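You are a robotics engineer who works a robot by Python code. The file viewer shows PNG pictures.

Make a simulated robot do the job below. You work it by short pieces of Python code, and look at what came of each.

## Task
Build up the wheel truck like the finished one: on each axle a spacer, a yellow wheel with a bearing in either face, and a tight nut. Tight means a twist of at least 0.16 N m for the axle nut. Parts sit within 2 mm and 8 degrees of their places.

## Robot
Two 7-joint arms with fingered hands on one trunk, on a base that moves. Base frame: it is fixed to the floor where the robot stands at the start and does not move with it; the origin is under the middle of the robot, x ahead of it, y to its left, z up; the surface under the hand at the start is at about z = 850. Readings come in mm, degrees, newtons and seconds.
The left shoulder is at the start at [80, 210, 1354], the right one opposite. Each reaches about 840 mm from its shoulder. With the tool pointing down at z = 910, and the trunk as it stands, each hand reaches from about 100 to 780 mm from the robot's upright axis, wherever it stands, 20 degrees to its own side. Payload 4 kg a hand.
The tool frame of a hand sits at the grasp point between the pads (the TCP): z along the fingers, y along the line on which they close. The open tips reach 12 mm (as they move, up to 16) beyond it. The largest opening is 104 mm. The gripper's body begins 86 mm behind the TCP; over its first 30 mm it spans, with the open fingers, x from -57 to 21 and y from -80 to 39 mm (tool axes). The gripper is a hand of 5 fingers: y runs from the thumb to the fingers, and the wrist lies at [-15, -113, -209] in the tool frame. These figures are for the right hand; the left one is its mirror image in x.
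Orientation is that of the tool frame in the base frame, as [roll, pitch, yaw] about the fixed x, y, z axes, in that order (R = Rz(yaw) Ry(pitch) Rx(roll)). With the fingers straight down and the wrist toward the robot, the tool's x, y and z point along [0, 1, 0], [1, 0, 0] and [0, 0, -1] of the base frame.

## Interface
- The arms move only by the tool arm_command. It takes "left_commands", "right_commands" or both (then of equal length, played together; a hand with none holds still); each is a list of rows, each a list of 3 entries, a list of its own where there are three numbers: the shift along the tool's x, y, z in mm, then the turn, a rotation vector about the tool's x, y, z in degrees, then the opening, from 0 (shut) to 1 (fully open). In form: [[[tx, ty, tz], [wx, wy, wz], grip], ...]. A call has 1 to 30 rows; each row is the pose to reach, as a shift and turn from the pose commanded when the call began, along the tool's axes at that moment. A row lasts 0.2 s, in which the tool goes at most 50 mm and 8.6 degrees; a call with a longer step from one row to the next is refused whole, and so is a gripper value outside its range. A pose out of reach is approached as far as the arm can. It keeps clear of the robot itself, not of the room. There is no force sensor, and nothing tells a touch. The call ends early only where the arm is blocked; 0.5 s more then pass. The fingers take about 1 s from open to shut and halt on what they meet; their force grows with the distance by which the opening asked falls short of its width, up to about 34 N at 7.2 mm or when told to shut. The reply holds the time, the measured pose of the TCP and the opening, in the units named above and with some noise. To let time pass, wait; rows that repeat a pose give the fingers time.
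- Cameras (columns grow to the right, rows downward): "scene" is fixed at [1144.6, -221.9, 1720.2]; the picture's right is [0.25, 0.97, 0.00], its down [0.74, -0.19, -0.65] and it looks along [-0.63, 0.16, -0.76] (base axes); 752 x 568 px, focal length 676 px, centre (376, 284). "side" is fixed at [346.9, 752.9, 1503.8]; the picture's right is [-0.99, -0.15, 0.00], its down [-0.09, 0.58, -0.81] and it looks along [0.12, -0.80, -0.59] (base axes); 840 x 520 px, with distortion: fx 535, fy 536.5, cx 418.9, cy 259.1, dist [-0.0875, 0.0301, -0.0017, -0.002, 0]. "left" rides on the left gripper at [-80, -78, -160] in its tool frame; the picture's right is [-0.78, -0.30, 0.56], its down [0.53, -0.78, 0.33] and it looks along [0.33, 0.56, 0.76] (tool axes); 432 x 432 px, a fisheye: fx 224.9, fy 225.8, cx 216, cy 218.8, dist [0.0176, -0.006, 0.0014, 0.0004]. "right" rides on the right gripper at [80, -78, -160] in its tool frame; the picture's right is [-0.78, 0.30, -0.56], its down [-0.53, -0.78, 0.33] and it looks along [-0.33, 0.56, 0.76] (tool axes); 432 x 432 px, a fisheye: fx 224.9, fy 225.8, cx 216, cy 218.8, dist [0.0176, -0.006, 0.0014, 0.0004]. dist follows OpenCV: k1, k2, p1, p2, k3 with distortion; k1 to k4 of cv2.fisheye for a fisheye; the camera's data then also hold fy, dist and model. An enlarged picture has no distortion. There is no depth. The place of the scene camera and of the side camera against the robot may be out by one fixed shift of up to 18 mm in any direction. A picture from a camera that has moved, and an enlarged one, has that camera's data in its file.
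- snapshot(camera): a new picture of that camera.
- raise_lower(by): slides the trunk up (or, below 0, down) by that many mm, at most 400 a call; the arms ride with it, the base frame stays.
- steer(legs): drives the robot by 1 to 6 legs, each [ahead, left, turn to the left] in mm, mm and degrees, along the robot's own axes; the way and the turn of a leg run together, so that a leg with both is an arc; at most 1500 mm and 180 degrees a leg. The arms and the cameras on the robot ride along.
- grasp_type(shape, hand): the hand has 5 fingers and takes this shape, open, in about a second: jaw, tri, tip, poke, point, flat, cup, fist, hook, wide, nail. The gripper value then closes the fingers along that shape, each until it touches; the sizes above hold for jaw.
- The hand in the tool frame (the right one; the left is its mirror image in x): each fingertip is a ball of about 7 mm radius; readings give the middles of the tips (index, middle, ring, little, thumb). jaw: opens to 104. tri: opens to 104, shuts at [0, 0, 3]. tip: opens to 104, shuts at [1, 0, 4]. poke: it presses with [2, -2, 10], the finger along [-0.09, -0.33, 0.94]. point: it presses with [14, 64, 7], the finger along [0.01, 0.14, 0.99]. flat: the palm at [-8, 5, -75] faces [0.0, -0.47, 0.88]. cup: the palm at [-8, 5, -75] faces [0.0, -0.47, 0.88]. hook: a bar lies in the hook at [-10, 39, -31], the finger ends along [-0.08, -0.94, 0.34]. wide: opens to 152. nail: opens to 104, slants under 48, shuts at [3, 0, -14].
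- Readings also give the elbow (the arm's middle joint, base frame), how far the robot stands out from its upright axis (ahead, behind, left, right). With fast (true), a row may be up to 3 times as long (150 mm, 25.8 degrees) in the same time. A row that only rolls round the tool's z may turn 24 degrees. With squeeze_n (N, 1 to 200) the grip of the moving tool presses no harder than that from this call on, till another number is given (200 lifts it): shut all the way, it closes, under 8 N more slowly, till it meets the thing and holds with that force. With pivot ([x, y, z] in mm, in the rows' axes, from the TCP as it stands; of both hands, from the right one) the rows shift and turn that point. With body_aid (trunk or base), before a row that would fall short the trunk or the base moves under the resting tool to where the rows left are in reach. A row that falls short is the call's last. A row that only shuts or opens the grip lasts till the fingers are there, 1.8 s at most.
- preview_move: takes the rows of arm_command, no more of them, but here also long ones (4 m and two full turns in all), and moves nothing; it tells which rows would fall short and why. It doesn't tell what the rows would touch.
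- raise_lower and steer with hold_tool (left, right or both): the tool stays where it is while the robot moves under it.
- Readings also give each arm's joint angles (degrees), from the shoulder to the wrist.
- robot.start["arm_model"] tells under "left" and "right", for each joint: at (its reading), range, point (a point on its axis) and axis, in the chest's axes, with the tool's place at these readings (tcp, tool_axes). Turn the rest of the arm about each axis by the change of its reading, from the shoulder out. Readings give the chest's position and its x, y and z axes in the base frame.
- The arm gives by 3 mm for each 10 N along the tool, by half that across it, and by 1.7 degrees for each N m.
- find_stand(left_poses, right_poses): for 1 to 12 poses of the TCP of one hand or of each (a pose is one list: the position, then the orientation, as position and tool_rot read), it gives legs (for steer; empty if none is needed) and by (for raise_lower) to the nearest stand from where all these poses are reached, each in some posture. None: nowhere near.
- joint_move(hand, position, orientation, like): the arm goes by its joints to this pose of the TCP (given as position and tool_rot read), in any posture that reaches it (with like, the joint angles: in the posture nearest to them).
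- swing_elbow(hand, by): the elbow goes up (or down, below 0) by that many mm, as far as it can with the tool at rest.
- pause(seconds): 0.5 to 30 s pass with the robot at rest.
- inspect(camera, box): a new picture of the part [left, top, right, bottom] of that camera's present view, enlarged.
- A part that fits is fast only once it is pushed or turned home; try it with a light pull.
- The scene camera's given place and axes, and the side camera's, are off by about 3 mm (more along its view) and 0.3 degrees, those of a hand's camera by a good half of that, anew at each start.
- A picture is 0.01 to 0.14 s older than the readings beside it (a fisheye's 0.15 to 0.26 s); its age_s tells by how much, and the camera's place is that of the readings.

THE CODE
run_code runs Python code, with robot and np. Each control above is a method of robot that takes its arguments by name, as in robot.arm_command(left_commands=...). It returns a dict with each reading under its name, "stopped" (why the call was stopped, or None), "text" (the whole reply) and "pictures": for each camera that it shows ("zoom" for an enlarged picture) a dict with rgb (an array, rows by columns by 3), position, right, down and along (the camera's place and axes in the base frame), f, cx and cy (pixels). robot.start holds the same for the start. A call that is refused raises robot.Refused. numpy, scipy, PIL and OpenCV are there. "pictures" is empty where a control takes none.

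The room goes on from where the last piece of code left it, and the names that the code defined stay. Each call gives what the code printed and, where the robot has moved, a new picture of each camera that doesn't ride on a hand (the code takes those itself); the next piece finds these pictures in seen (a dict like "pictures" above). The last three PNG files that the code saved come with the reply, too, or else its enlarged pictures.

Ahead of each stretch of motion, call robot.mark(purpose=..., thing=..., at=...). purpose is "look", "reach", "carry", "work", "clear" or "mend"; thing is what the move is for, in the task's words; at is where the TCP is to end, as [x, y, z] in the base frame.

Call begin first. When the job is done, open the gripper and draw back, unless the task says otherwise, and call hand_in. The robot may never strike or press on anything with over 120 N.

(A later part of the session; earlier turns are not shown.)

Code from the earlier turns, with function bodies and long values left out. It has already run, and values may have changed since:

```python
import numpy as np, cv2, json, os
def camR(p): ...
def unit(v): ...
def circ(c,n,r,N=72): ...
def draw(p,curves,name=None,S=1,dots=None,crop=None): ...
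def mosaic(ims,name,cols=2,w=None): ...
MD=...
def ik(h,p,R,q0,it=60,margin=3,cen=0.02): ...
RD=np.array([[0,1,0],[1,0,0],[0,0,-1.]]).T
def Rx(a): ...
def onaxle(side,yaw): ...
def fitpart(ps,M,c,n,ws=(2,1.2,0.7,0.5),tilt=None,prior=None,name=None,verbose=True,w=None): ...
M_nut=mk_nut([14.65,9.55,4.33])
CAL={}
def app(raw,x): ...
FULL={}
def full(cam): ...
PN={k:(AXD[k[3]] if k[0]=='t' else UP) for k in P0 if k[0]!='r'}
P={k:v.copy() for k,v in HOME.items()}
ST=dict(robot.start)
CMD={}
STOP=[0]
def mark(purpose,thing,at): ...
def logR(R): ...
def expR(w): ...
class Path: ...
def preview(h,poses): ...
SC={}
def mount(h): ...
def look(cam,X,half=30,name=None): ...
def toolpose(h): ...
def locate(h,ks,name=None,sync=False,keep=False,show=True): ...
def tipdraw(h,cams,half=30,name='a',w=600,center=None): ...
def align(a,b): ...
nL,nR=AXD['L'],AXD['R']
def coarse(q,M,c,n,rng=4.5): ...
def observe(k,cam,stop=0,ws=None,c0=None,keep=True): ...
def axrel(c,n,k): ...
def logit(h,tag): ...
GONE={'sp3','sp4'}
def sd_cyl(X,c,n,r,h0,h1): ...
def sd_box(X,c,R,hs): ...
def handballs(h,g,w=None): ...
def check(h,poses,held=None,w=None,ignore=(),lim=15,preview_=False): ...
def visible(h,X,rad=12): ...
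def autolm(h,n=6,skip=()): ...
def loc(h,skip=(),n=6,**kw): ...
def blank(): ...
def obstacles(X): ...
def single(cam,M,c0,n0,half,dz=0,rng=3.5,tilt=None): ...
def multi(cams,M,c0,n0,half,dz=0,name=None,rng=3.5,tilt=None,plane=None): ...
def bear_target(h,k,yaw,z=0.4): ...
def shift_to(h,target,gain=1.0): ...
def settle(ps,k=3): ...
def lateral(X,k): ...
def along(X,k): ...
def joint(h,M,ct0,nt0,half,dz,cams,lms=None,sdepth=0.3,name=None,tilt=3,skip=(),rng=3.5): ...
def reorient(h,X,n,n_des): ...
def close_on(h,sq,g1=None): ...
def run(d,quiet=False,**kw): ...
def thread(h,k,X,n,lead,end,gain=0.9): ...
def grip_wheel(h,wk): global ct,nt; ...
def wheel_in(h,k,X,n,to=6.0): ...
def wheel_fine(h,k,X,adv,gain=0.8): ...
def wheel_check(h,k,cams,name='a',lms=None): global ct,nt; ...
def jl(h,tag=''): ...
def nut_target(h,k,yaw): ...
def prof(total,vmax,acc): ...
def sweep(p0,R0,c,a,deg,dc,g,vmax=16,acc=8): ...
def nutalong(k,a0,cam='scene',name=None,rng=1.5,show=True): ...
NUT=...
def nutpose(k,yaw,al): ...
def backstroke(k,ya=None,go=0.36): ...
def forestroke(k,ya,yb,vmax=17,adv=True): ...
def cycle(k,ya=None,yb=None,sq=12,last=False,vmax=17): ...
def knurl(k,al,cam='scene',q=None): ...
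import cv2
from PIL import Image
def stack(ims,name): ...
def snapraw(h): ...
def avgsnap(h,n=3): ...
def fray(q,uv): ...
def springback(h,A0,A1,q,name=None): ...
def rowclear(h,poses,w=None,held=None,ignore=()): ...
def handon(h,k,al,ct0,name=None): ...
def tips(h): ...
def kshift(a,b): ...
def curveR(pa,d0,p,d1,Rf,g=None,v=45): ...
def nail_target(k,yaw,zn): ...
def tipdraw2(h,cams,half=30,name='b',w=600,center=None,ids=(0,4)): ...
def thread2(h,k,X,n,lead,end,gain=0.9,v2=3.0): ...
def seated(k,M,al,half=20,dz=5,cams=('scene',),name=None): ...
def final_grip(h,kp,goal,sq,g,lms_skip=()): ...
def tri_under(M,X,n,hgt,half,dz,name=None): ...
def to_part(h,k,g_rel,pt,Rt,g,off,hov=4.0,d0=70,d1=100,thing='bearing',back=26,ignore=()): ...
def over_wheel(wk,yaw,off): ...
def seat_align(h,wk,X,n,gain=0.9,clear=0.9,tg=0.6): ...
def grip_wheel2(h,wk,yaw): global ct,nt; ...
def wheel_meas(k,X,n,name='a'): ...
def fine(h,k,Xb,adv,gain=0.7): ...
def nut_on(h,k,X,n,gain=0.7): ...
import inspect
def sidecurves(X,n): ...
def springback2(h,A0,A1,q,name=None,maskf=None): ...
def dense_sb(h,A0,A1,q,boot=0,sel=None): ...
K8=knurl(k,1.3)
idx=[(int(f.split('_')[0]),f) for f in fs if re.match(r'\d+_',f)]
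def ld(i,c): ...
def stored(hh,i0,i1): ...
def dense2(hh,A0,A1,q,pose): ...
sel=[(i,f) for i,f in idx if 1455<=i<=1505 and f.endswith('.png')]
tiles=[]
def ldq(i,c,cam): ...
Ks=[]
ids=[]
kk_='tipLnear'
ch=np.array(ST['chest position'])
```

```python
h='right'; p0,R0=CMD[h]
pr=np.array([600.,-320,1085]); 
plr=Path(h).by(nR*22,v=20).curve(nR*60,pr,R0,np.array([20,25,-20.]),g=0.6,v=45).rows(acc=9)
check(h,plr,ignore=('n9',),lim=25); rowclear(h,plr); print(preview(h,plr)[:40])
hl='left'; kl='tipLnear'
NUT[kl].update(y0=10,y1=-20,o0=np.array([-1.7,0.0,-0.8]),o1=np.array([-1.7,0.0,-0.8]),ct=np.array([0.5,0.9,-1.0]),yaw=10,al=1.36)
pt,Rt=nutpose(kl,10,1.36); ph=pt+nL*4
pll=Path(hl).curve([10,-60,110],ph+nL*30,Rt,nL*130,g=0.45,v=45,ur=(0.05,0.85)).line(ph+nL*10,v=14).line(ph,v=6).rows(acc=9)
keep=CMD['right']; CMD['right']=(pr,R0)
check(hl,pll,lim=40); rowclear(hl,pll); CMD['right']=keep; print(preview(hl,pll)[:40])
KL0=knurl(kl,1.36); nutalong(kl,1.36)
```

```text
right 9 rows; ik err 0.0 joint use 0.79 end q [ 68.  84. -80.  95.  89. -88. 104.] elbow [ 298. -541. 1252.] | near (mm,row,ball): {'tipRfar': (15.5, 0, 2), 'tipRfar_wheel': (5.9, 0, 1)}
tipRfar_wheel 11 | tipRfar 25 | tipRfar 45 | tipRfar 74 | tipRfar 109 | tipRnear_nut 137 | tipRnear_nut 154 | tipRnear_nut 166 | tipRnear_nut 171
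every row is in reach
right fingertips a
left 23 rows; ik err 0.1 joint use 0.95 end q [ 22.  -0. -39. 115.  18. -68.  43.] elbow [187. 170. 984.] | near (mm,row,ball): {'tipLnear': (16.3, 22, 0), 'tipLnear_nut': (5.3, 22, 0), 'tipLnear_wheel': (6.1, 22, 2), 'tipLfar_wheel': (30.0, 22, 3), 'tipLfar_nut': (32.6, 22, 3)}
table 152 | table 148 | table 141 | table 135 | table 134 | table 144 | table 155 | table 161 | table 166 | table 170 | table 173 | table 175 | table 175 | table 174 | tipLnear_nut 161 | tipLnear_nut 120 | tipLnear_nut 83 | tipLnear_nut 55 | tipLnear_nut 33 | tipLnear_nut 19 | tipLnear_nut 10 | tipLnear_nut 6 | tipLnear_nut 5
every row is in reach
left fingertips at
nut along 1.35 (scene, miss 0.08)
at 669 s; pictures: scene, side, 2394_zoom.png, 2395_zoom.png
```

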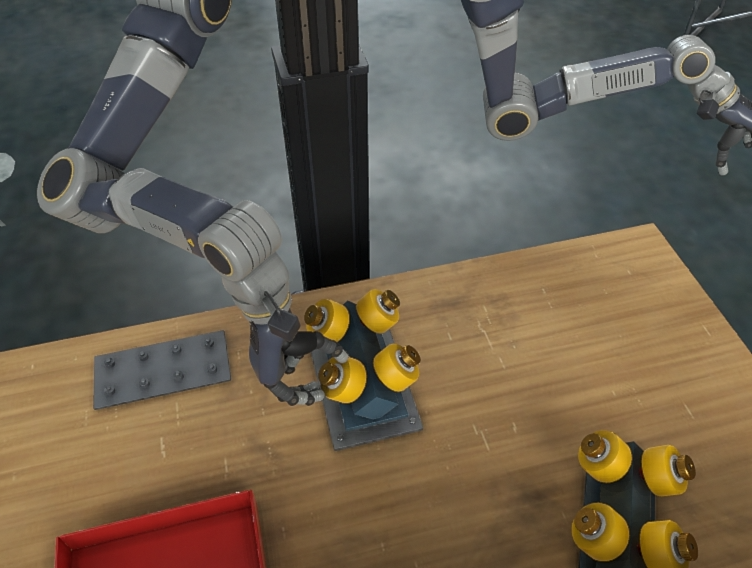

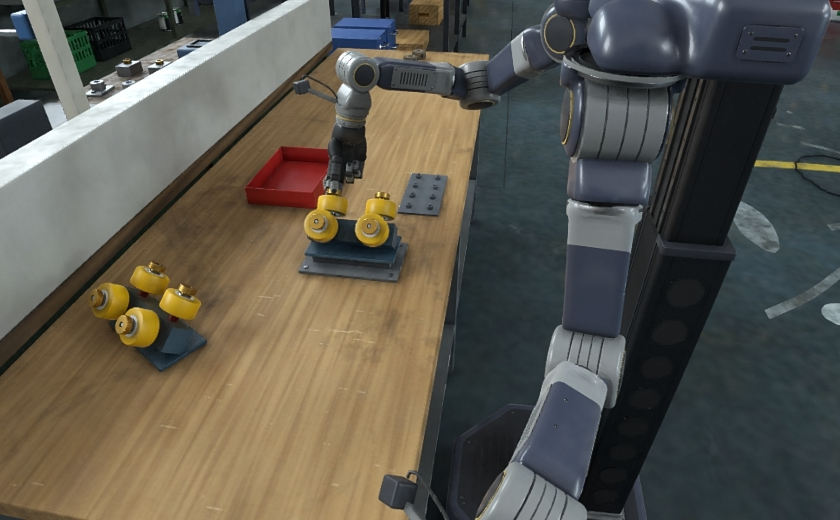

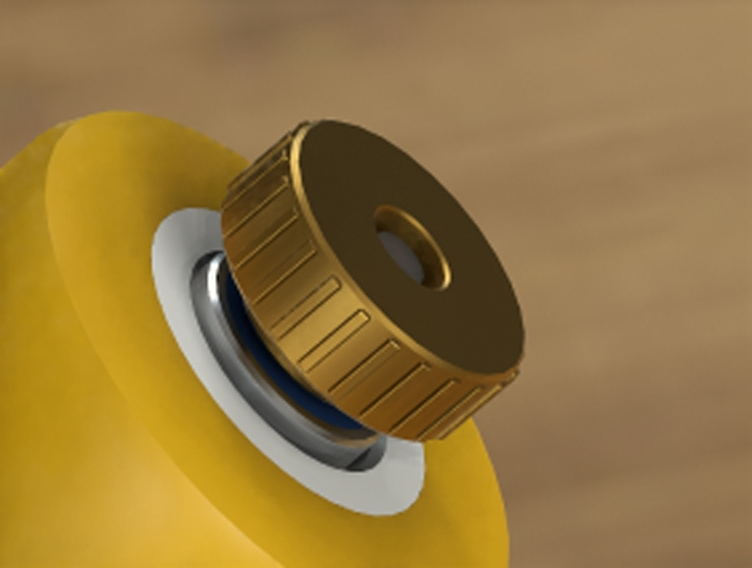

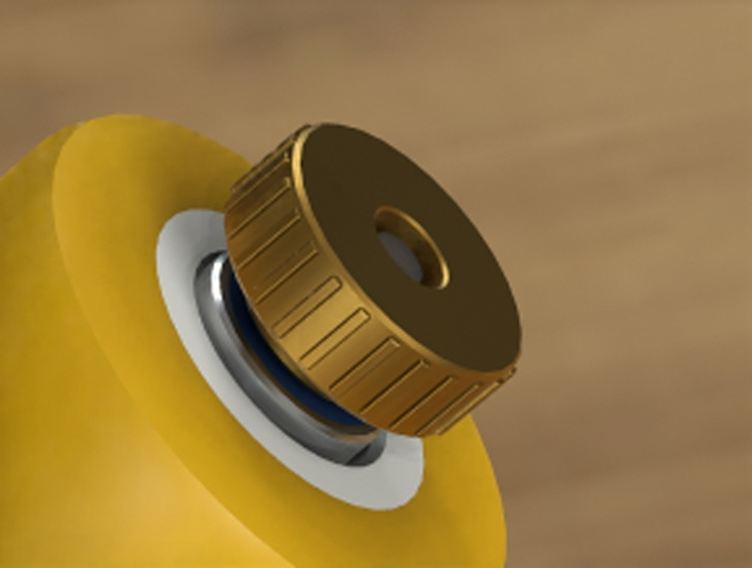

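```python
mark('clear','axle nut',pr)
run({'right':plr})
mark('reach','axle nut',pt)
run({hl:settle(pll)})
for nm,kx,al_ in(('n7','tipLnear',1.36),('n8','tipLfar',1.30)):
    P[nm]=P[kx]+nL*al_; PN[nm]=nL.copy(); GONE.add(nm)
Image.fromarray(full(hl)['rgb']).resize((864,864)).save('hand.png')
SC.pop(hl,None); FULL.pop(hl,None); locate(hl,['n7','n8'])
p,R=toolpose(hl); print('nut in tool',R.T@(P['n7']-p),'tool-cmd',p-CMD[hl][0])
```

```text
right t 670.7 pos [ 599.7 -319.9 1086.2] err [-0.3  0.1  1.2] tool [-0.03 -0.96 -0.78] rot [-0.26  0.02 -0.07] open 61.0 elbow [312.1, -518.8, 1181.0] chest z 1286.4
   q [65.7, 71.5, -67.2, 96.7, 76.9, -101.2, 102.8] tips [[9.3, 37.9, 3.9], [-8.9, 38.1, 3.1], [0.6, -39.5, 2.6]]
left t 676.8 pos [556.  -55.7 978.5] err [ 1.95 -3.27  2.12] tool [-4.09  1.26  0.82] rot [-0.08 -0.05  0.08] open 46.4 elbow [189.0, 170.3, 984.5] chest z 1283.9
   q [31.9, -0.3, -49.5, 115.0, 18.2, -67.6, 42.7] tips [[-8.4, 30.9, 4.1], [8.2, 30.9, 4.7], [0.5, -31.4, 3.5]]
locate left [556.08 -54.63 976.78] vs cmd [ 2.03 -2.2   0.4 ] [-0.19  0.08  0.17] vs reading [ 0.08  1.07 -1.72] res {'n7': 0.3, 'n8': 0.6}
nut in tool [ 3.51 -2.37  2.29] tool-cmd [ 2.03 -2.2   0.4 ]
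at 677 s; pictures: scene, side, hand.png
```

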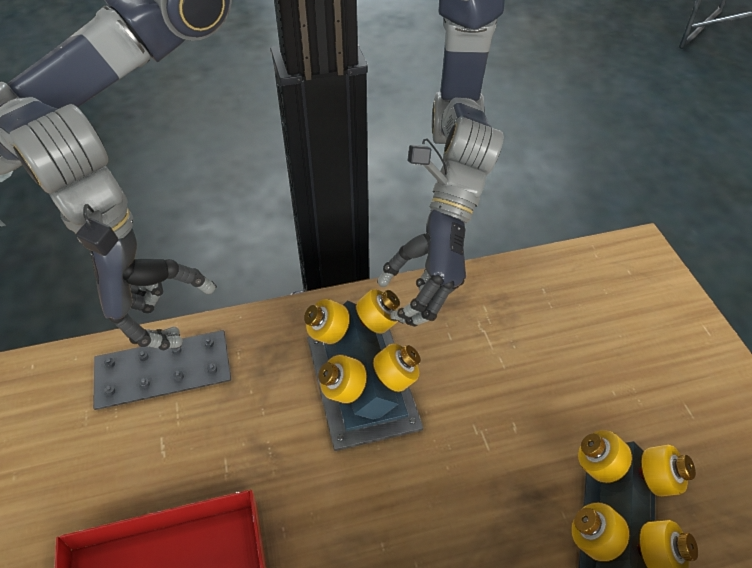

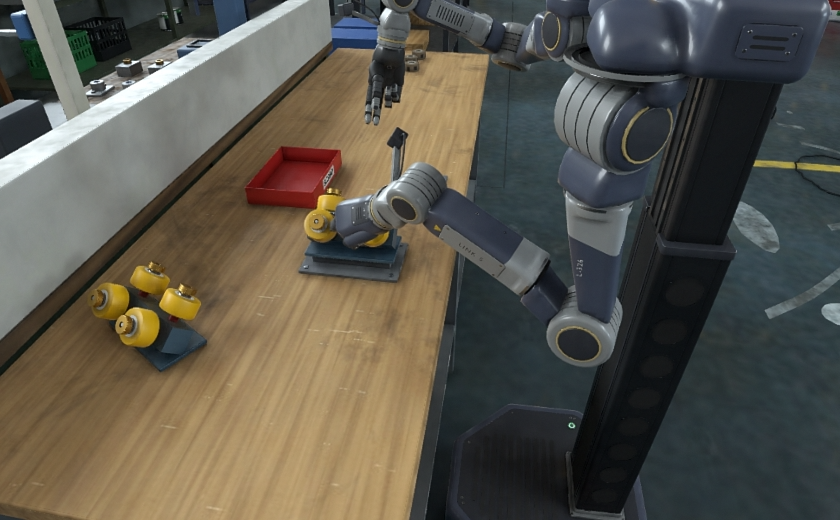

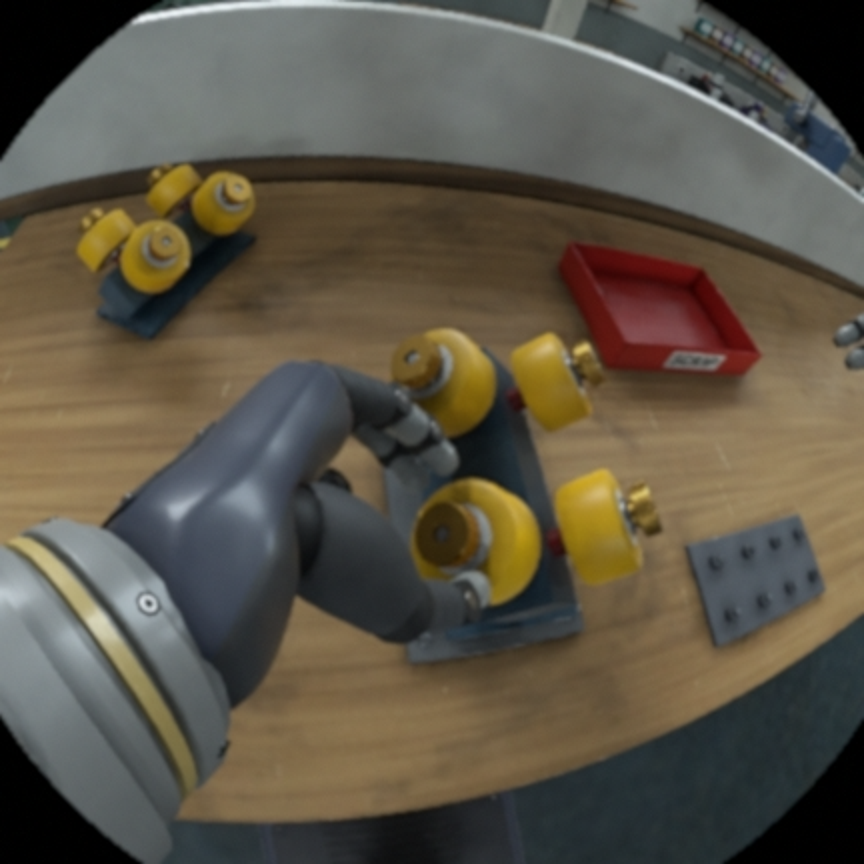

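```python
P['n6']=P['tipRfar']+nR*1.18; PN['n6']=nR.copy(); GONE.add('n6')
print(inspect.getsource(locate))
SC.pop(hl,None); FULL.pop(hl,None)
ims=[]
for nm in('n7','n8'):
    o=observe(nm,hl,STOP[0],keep=False); print(nm,o[0]); ims.append(o[1])
mosaic(ims,'lm',cols=2,w=600)
locate(hl,['n7','n8']); p,R=toolpose(hl); print('nut in tool',R.T@(P['n7']-p),'tool-cmd',p-CMD[hl][0])
q=look('scene',P['n7'],50)
T=np.array(ST['left_fingertips']); d=unit(q['position']-p)
draw(q,[circ(p+R@t_,d,7,60) for t_ in T[[0,1,4]]]+[circ(P['n7'],nL,14.35,100)],'z')
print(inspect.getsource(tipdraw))
```

```text
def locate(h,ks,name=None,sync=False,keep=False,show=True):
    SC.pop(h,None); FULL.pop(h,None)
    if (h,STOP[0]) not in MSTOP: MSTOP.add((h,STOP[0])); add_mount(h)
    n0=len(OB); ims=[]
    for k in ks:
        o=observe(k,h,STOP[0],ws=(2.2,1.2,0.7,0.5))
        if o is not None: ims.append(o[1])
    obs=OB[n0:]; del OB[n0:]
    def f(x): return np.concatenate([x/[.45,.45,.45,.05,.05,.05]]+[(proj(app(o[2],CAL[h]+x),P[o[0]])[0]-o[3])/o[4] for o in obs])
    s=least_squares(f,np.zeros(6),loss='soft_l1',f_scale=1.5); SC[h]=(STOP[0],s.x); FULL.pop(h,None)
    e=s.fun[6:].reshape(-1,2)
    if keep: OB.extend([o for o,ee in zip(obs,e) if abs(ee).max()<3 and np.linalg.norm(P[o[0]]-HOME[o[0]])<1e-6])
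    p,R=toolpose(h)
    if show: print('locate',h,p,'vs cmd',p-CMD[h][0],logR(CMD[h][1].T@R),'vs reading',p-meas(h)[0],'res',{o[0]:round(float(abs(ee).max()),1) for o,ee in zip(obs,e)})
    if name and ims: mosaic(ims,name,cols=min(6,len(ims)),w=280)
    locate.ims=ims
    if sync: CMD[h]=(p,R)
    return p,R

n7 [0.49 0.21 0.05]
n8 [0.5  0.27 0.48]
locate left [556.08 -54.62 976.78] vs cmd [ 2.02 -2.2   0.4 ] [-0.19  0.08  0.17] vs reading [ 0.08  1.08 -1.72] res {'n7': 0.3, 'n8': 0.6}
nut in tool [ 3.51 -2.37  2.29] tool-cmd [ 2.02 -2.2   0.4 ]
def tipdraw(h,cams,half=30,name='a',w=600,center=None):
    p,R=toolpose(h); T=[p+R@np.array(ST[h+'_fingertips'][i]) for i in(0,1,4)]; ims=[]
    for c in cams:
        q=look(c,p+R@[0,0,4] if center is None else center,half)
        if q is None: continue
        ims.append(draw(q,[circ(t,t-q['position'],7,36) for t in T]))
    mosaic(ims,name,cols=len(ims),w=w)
at 677 s; pictures: lm.png, z.png
```

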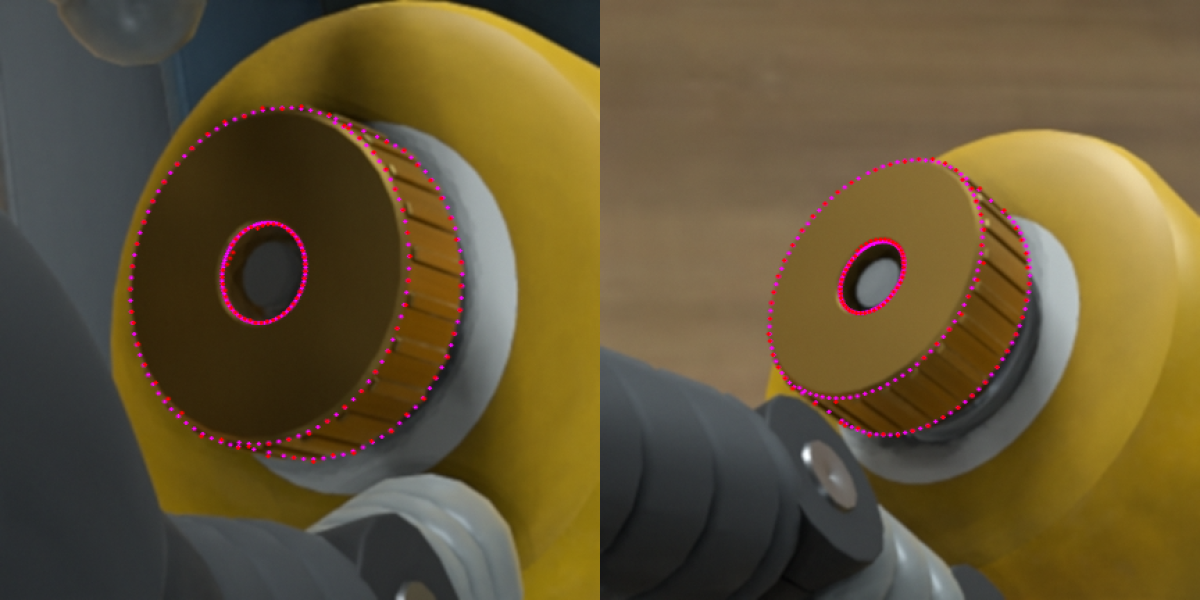

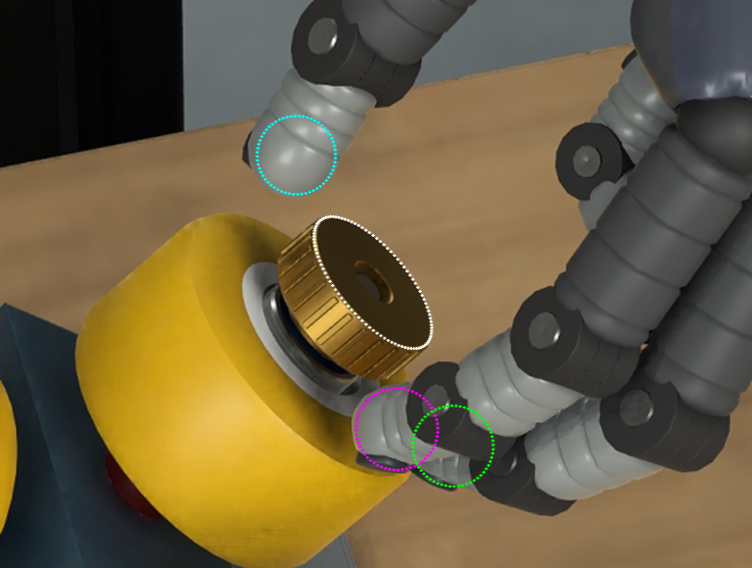

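```python
p0,R0=CMD[hl]; d=R.T@(P['n7']-p)-np.array([0.7,0.9,-0.8]); d*=np.array([0.78,0.78,0.9]); p1=p0+R0@d
mark('reach','axle nut',p1)
run({hl:[(p0+(p1-p0)*u,R0,0.40) for u in(0.3,0.65,0.9,1,1,1)]})
locate(hl,['n7','n8']); p,R=toolpose(hl); print('nut in tool',R.T@(P['n7']-p),'tool-cmd',p-CMD[hl][0])
tipdraw(hl,['scene',hl],half=42,name='z',w=700)
```

```text
left t 678.2 pos [553.2 -55.7 972.1] err [ 2.04 -2.52 -1.1 ] tool [-1.33  1.83  2.56] rot [-0.11 -0.04  0.15] open 41.4 elbow [179.6, 162.8, 984.8] chest z 1283.8
   q [32.0, -1.7, -49.3, 115.0, 17.8, -66.9, 41.7] tips [[-9.4, 27.3, 4.2], [9.4, 28.4, 3.4], [-0.5, -28.9, 3.0]]
locate left [553.07 -54.73 973.28] vs cmd [ 1.9  -1.54  0.09] [-0.13  0.11  0.1 ] vs reading [-0.13  0.97  1.18] res {'n7': 0.1, 'n8': 0.2}
nut in tool [ 0.63  0.2  -0.25] tool-cmd [ 1.9  -1.54  0.09]
at 678 s; pictures: scene, side, z.png
```

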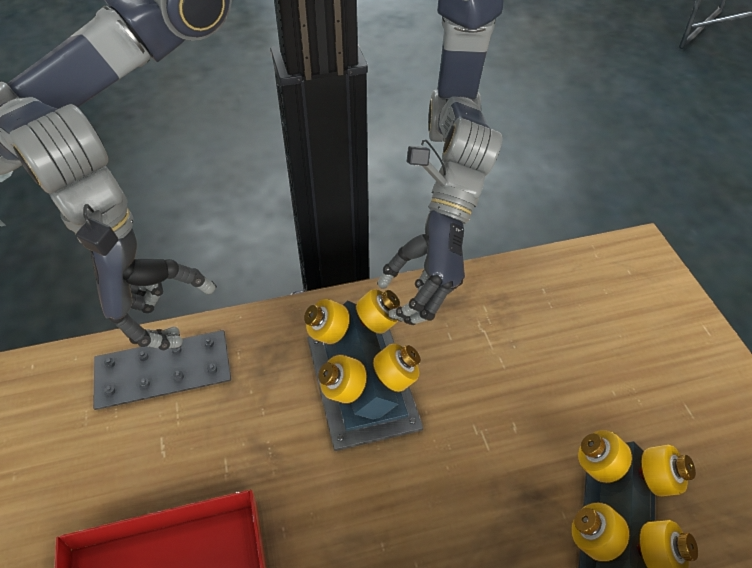

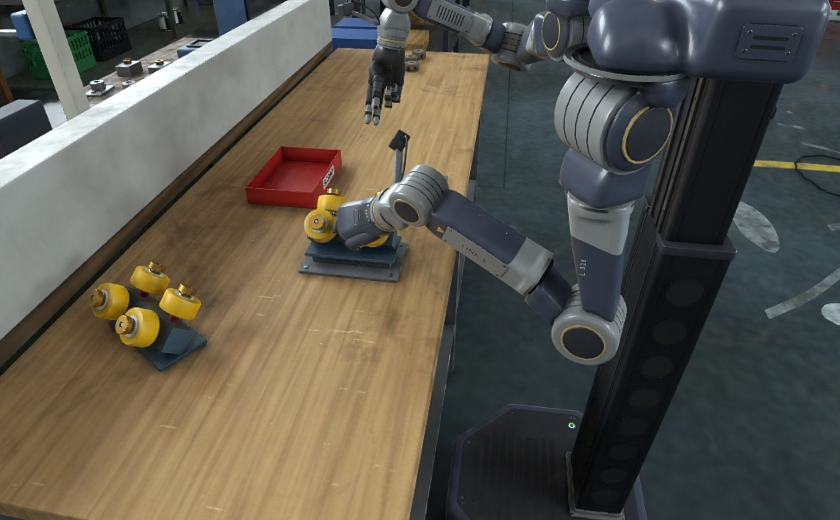

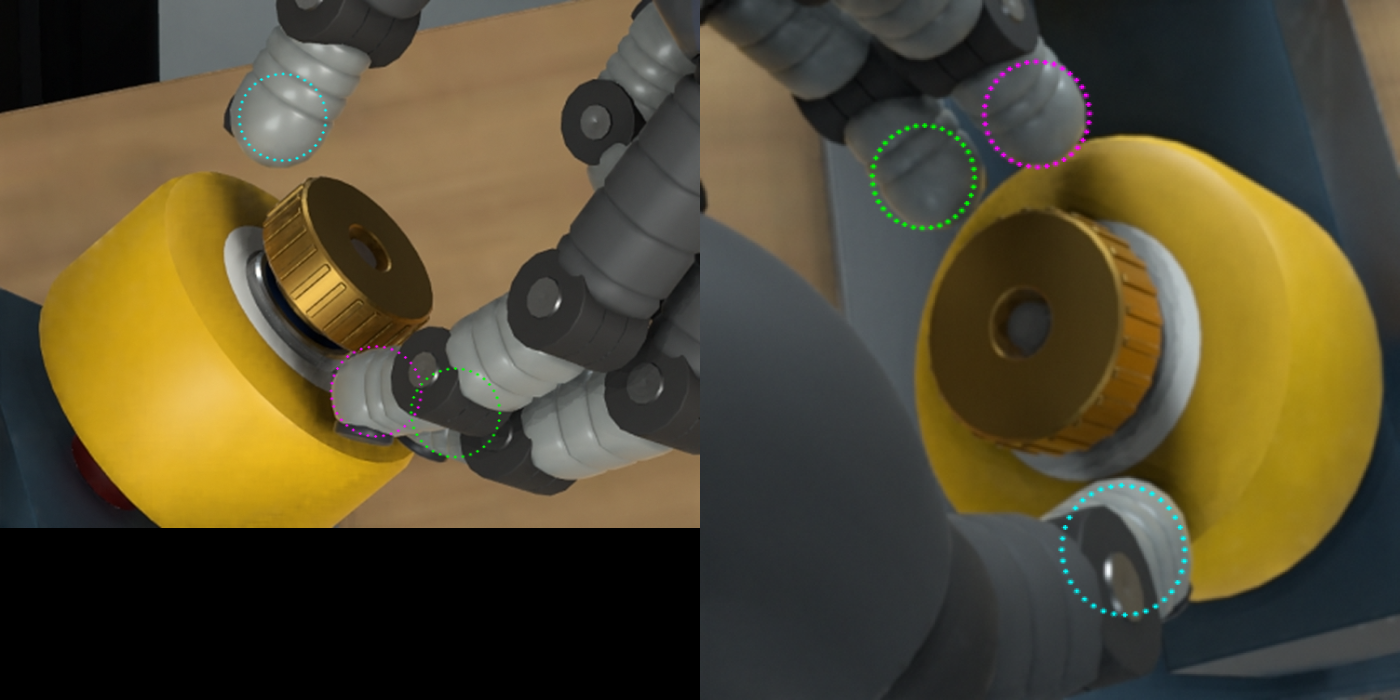

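```python
N=NUT[kl]; o_=p-CMD[hl][0]; N.update(o0=o_,o1=o_,ct=np.array([0.7,0.4,-0.7]))
pc,Rc=nutpose(kl,10,1.36); print(pc-CMD[hl][0])
f=[]
for u in prof(-27,8,8):
    N['ct']=np.array([0.7-1.2*u**1.3,0.4,-0.7]); f.append((*nutpose(kl,10-27*u,1.36),0.0))
check(hl,f,w=18,ignore=('table',kl,kl+'_nut','n7'))
mark('work','axle nut',f[-1][0])
run({hl:[(pc,Rc,0.0)]+settle(f,1)},squeeze_n=28); N['yaw']=-17
_=avgsnap(hl,1); A0=avgsnap(hl,3); FULL.pop(hl,None); qh=full(hl)
KL1=knurl(kl,1.36); print('knurl shift',kshift(KL0,KL1)); stack([KL0,KL1],'kn')
q=look(hl,P[kl],30,'hz'); q=look('scene',P[kl],30,'z')
```

```text
[-0.19 -0.39 -0.24]
left 5 rows; ik err 0.0 joint use 0.57 end q [ 35.  -6. -39. 110.  44. -62.  -4.] elbow [163. 145. 987.] | near (mm,row,ball): {'tipLnear_wheel': (2.7, 4, 1)}
left t 680.7 pos [552.4 -54.  971.5] err [ 1.39 -1.38 -0.5 ] tool [-0.2   1.51  1.33] rot [ 0.04 -0.1  -0.55] open 18.6 elbow [162.0, 149.7, 988.2] chest z 1283.9
   q [34.9, -5.8, -40.7, 109.8, 43.4, -60.7, -3.0] tips [[-10.0, 17.5, 4.9], [11.1, 14.5, 2.8], [-7.9, -17.4, 2.7]]
knurl shift 5.250000000000181
at 681 s; pictures: scene, side, kn.png, hz.png, z.png
```

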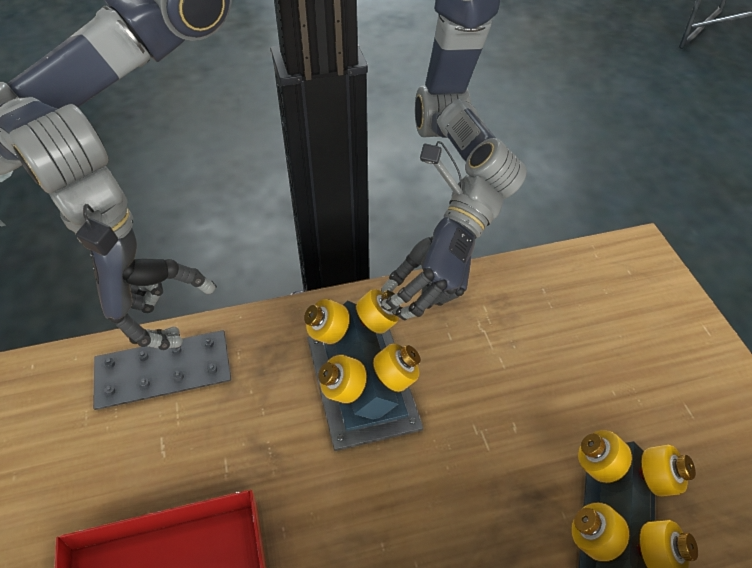

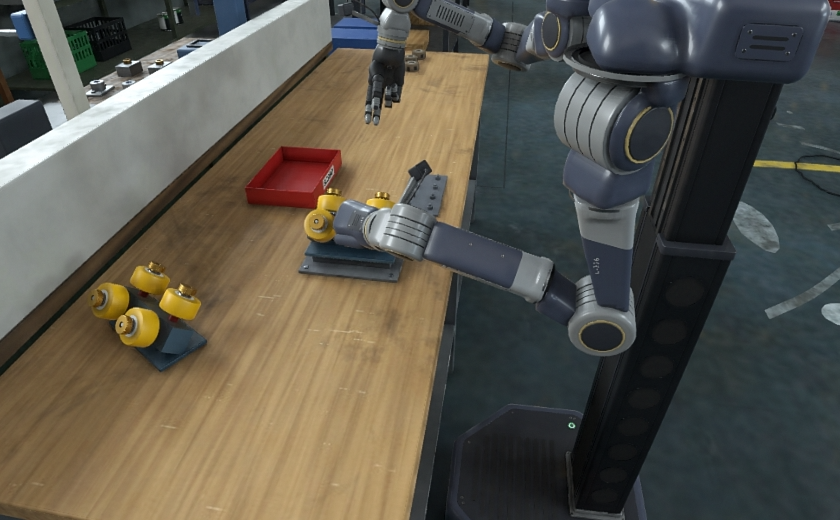

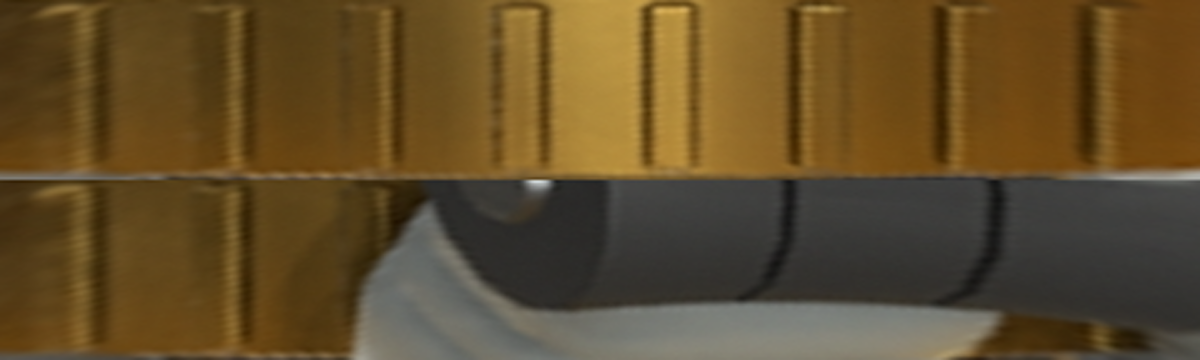

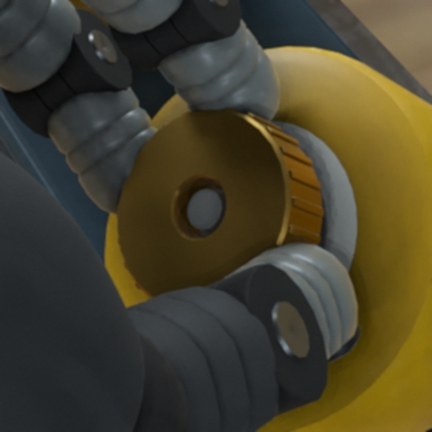

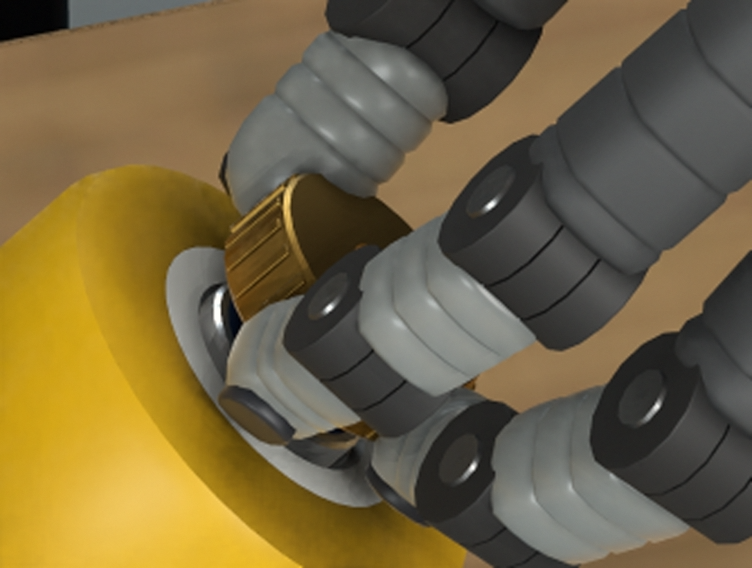

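```python
p0,R0=CMD[hl]
mark('clear','axle nut',p0+nL*150)
run({hl:[(p0,R0,0.45)]})
_=avgsnap(hl,2); A1=avgsnap(hl,4)
x=dense2(hl,A0,A1,qh,(p0+o_,R0))
Image.fromarray(np.hstack([A0,A1]).astype(np.uint8)).resize((1728,864)).save('ab.png')
```

```text
left t 682.4 pos [552.8 -53.7 971.9] err [ 1.79 -1.08 -0.1 ] tool [-0.14  1.91  0.83] rot [-0.09 -0.05 -0.  ] open 46.4 elbow [164.4, 146.8, 991.2] chest z 1283.9
   q [34.9, -5.7, -40.6, 109.7, 43.8, -60.7, -3.6] tips [[-9.6, 29.5, 3.9], [9.7, 30.0, 3.7], [-0.3, -32.2, 3.6]]
TCP [553. -54. 972.] n 42549 shift [-0.01  0.47 -0.51] turn [0.01 0.01 0.39] twist 0.229 med 0.0020
at 682 s; pictures: scene, side, ab.png
```

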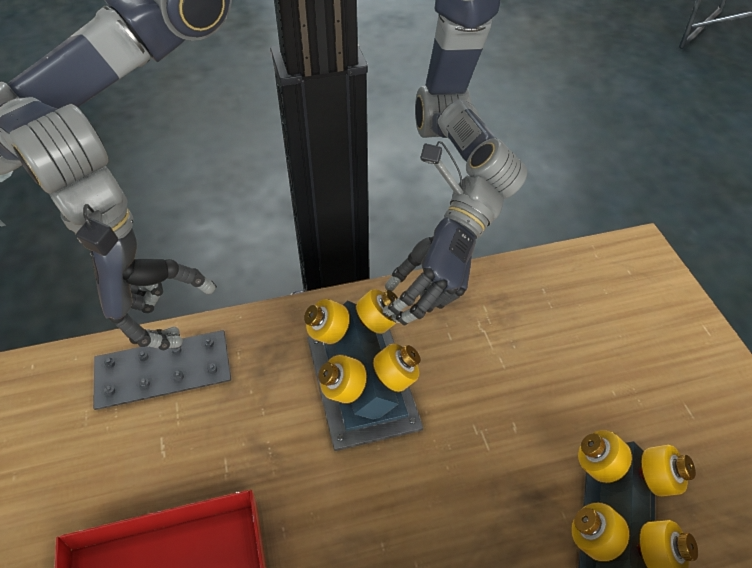

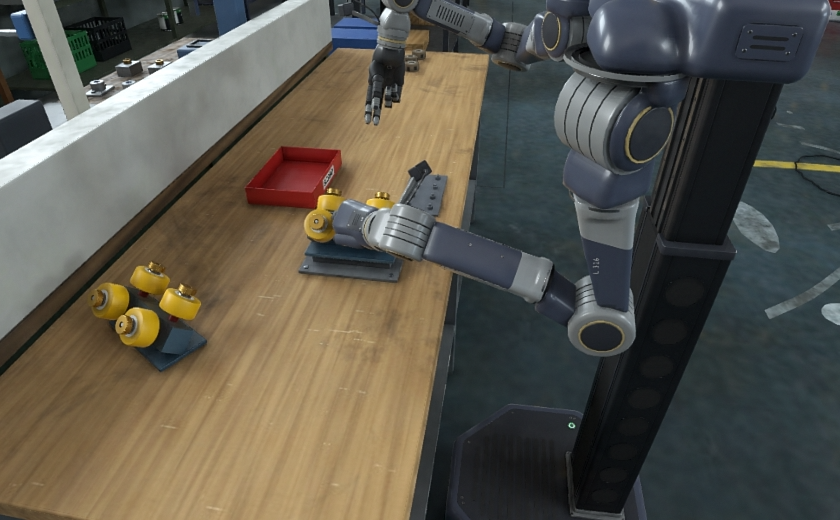

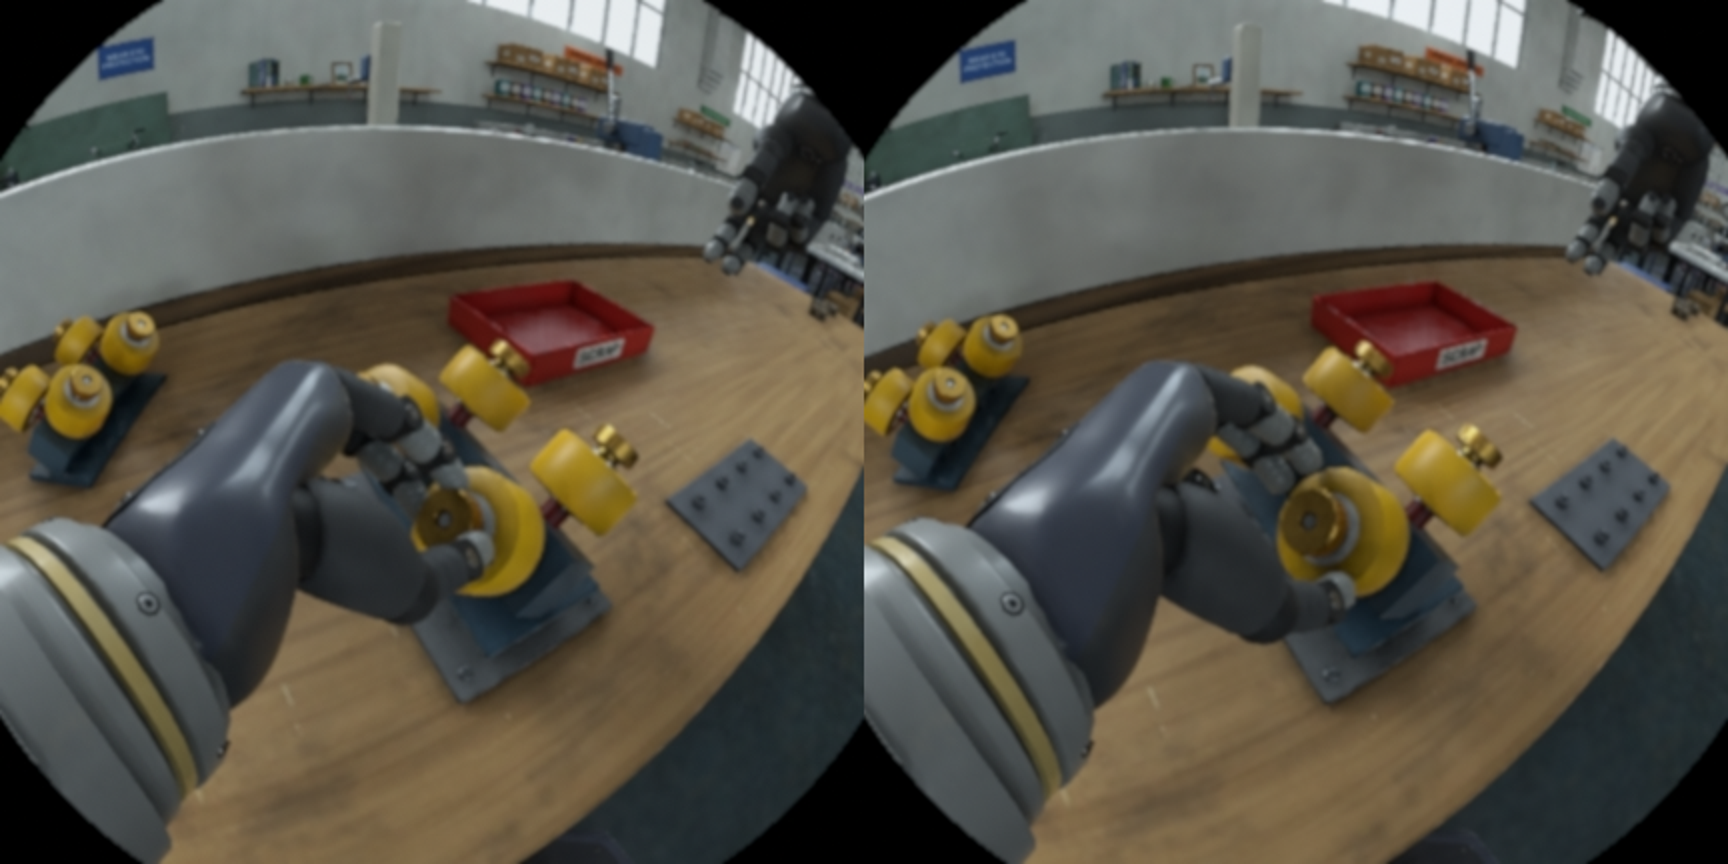

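```python
p0,R0=CMD[hl]; pe=np.array([600.,130,1070])
pl=Path(hl).by(nL*22,v=20).curve(nL*60,pe,R0,np.array([-15,-40,-10.]),g=0.6,v=45).rows(acc=9)
check(hl,pl,ignore=('n6','n7','n8','n9'),lim=25); t_=preview(hl,pl); print(t_[:40])
assert t_.startswith('every')
mark('clear','axle nut',pe)
run({hl:pl})
ims=[]
for kx in('tipLfar','tipLnear','tipRfar','tipRnear'):
    al=nutalong(kx,1.3); ims.append(look('scene',P[kx]-PN[kx]*22,48)['rgb'])
print('Lnear knurl',kshift(KL0,knurl(kl,1.36)),'Rfar knurl',kshift(K8,knurl('tipRfar',1.3)))
mosaic(ims,'a',cols=2,w=700)
ims=[look('side',[603,-113,940],120)['rgb'],look('side',[894,153,900],120)['rgb'],look('scene',[603,-113,930],130)['rgb'],look('scene',[880,153,910],110)['rgb']]
mosaic(ims,'b',cols=2,w=800)
```

```text
left 9 rows; ik err 0.0 joint use 0.76 end q [ 52.  23. -30. 104.  69. -87.  -1.] elbow [ 265.  249. 1002.] | near (mm,row,ball): {'tipLnear': (16.1, 0, 1), 'tipLnear_wheel': (7.8, 0, 1), 'tipLnear_nut': (5.0, 0, 1)}
every row is in reach
left fingertips at
left t 685.3 pos [ 602.   126.5 1071.2] err [ 2.  -3.5  1.2] tool [-2.59  2.87  1.64] rot [-0.16 -0.22 -0.13] open 62.4 elbow [260.0, 252.0, 1003.0] chest z 1282.8
   q [51.5, 23.3, -30.6, 104.5, 69.0, -86.2, -0.1] tips [[-9.8, 37.7, 3.7], [7.6, 37.4, 3.0], [-0.2, -39.2, 2.8]]
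nut along 1.30 (scene, miss 0.02)
nut along 1.36 (scene, miss 0.11)
nut along 1.18 (scene, miss 0.02)
nut along 1.25 (scene, miss 0.02)
Lnear knurl -1.2499999999999112 Rfar knurl 1.0658141036401503e-13
at 685 s; pictures: scene, side, a.png, b.png
```

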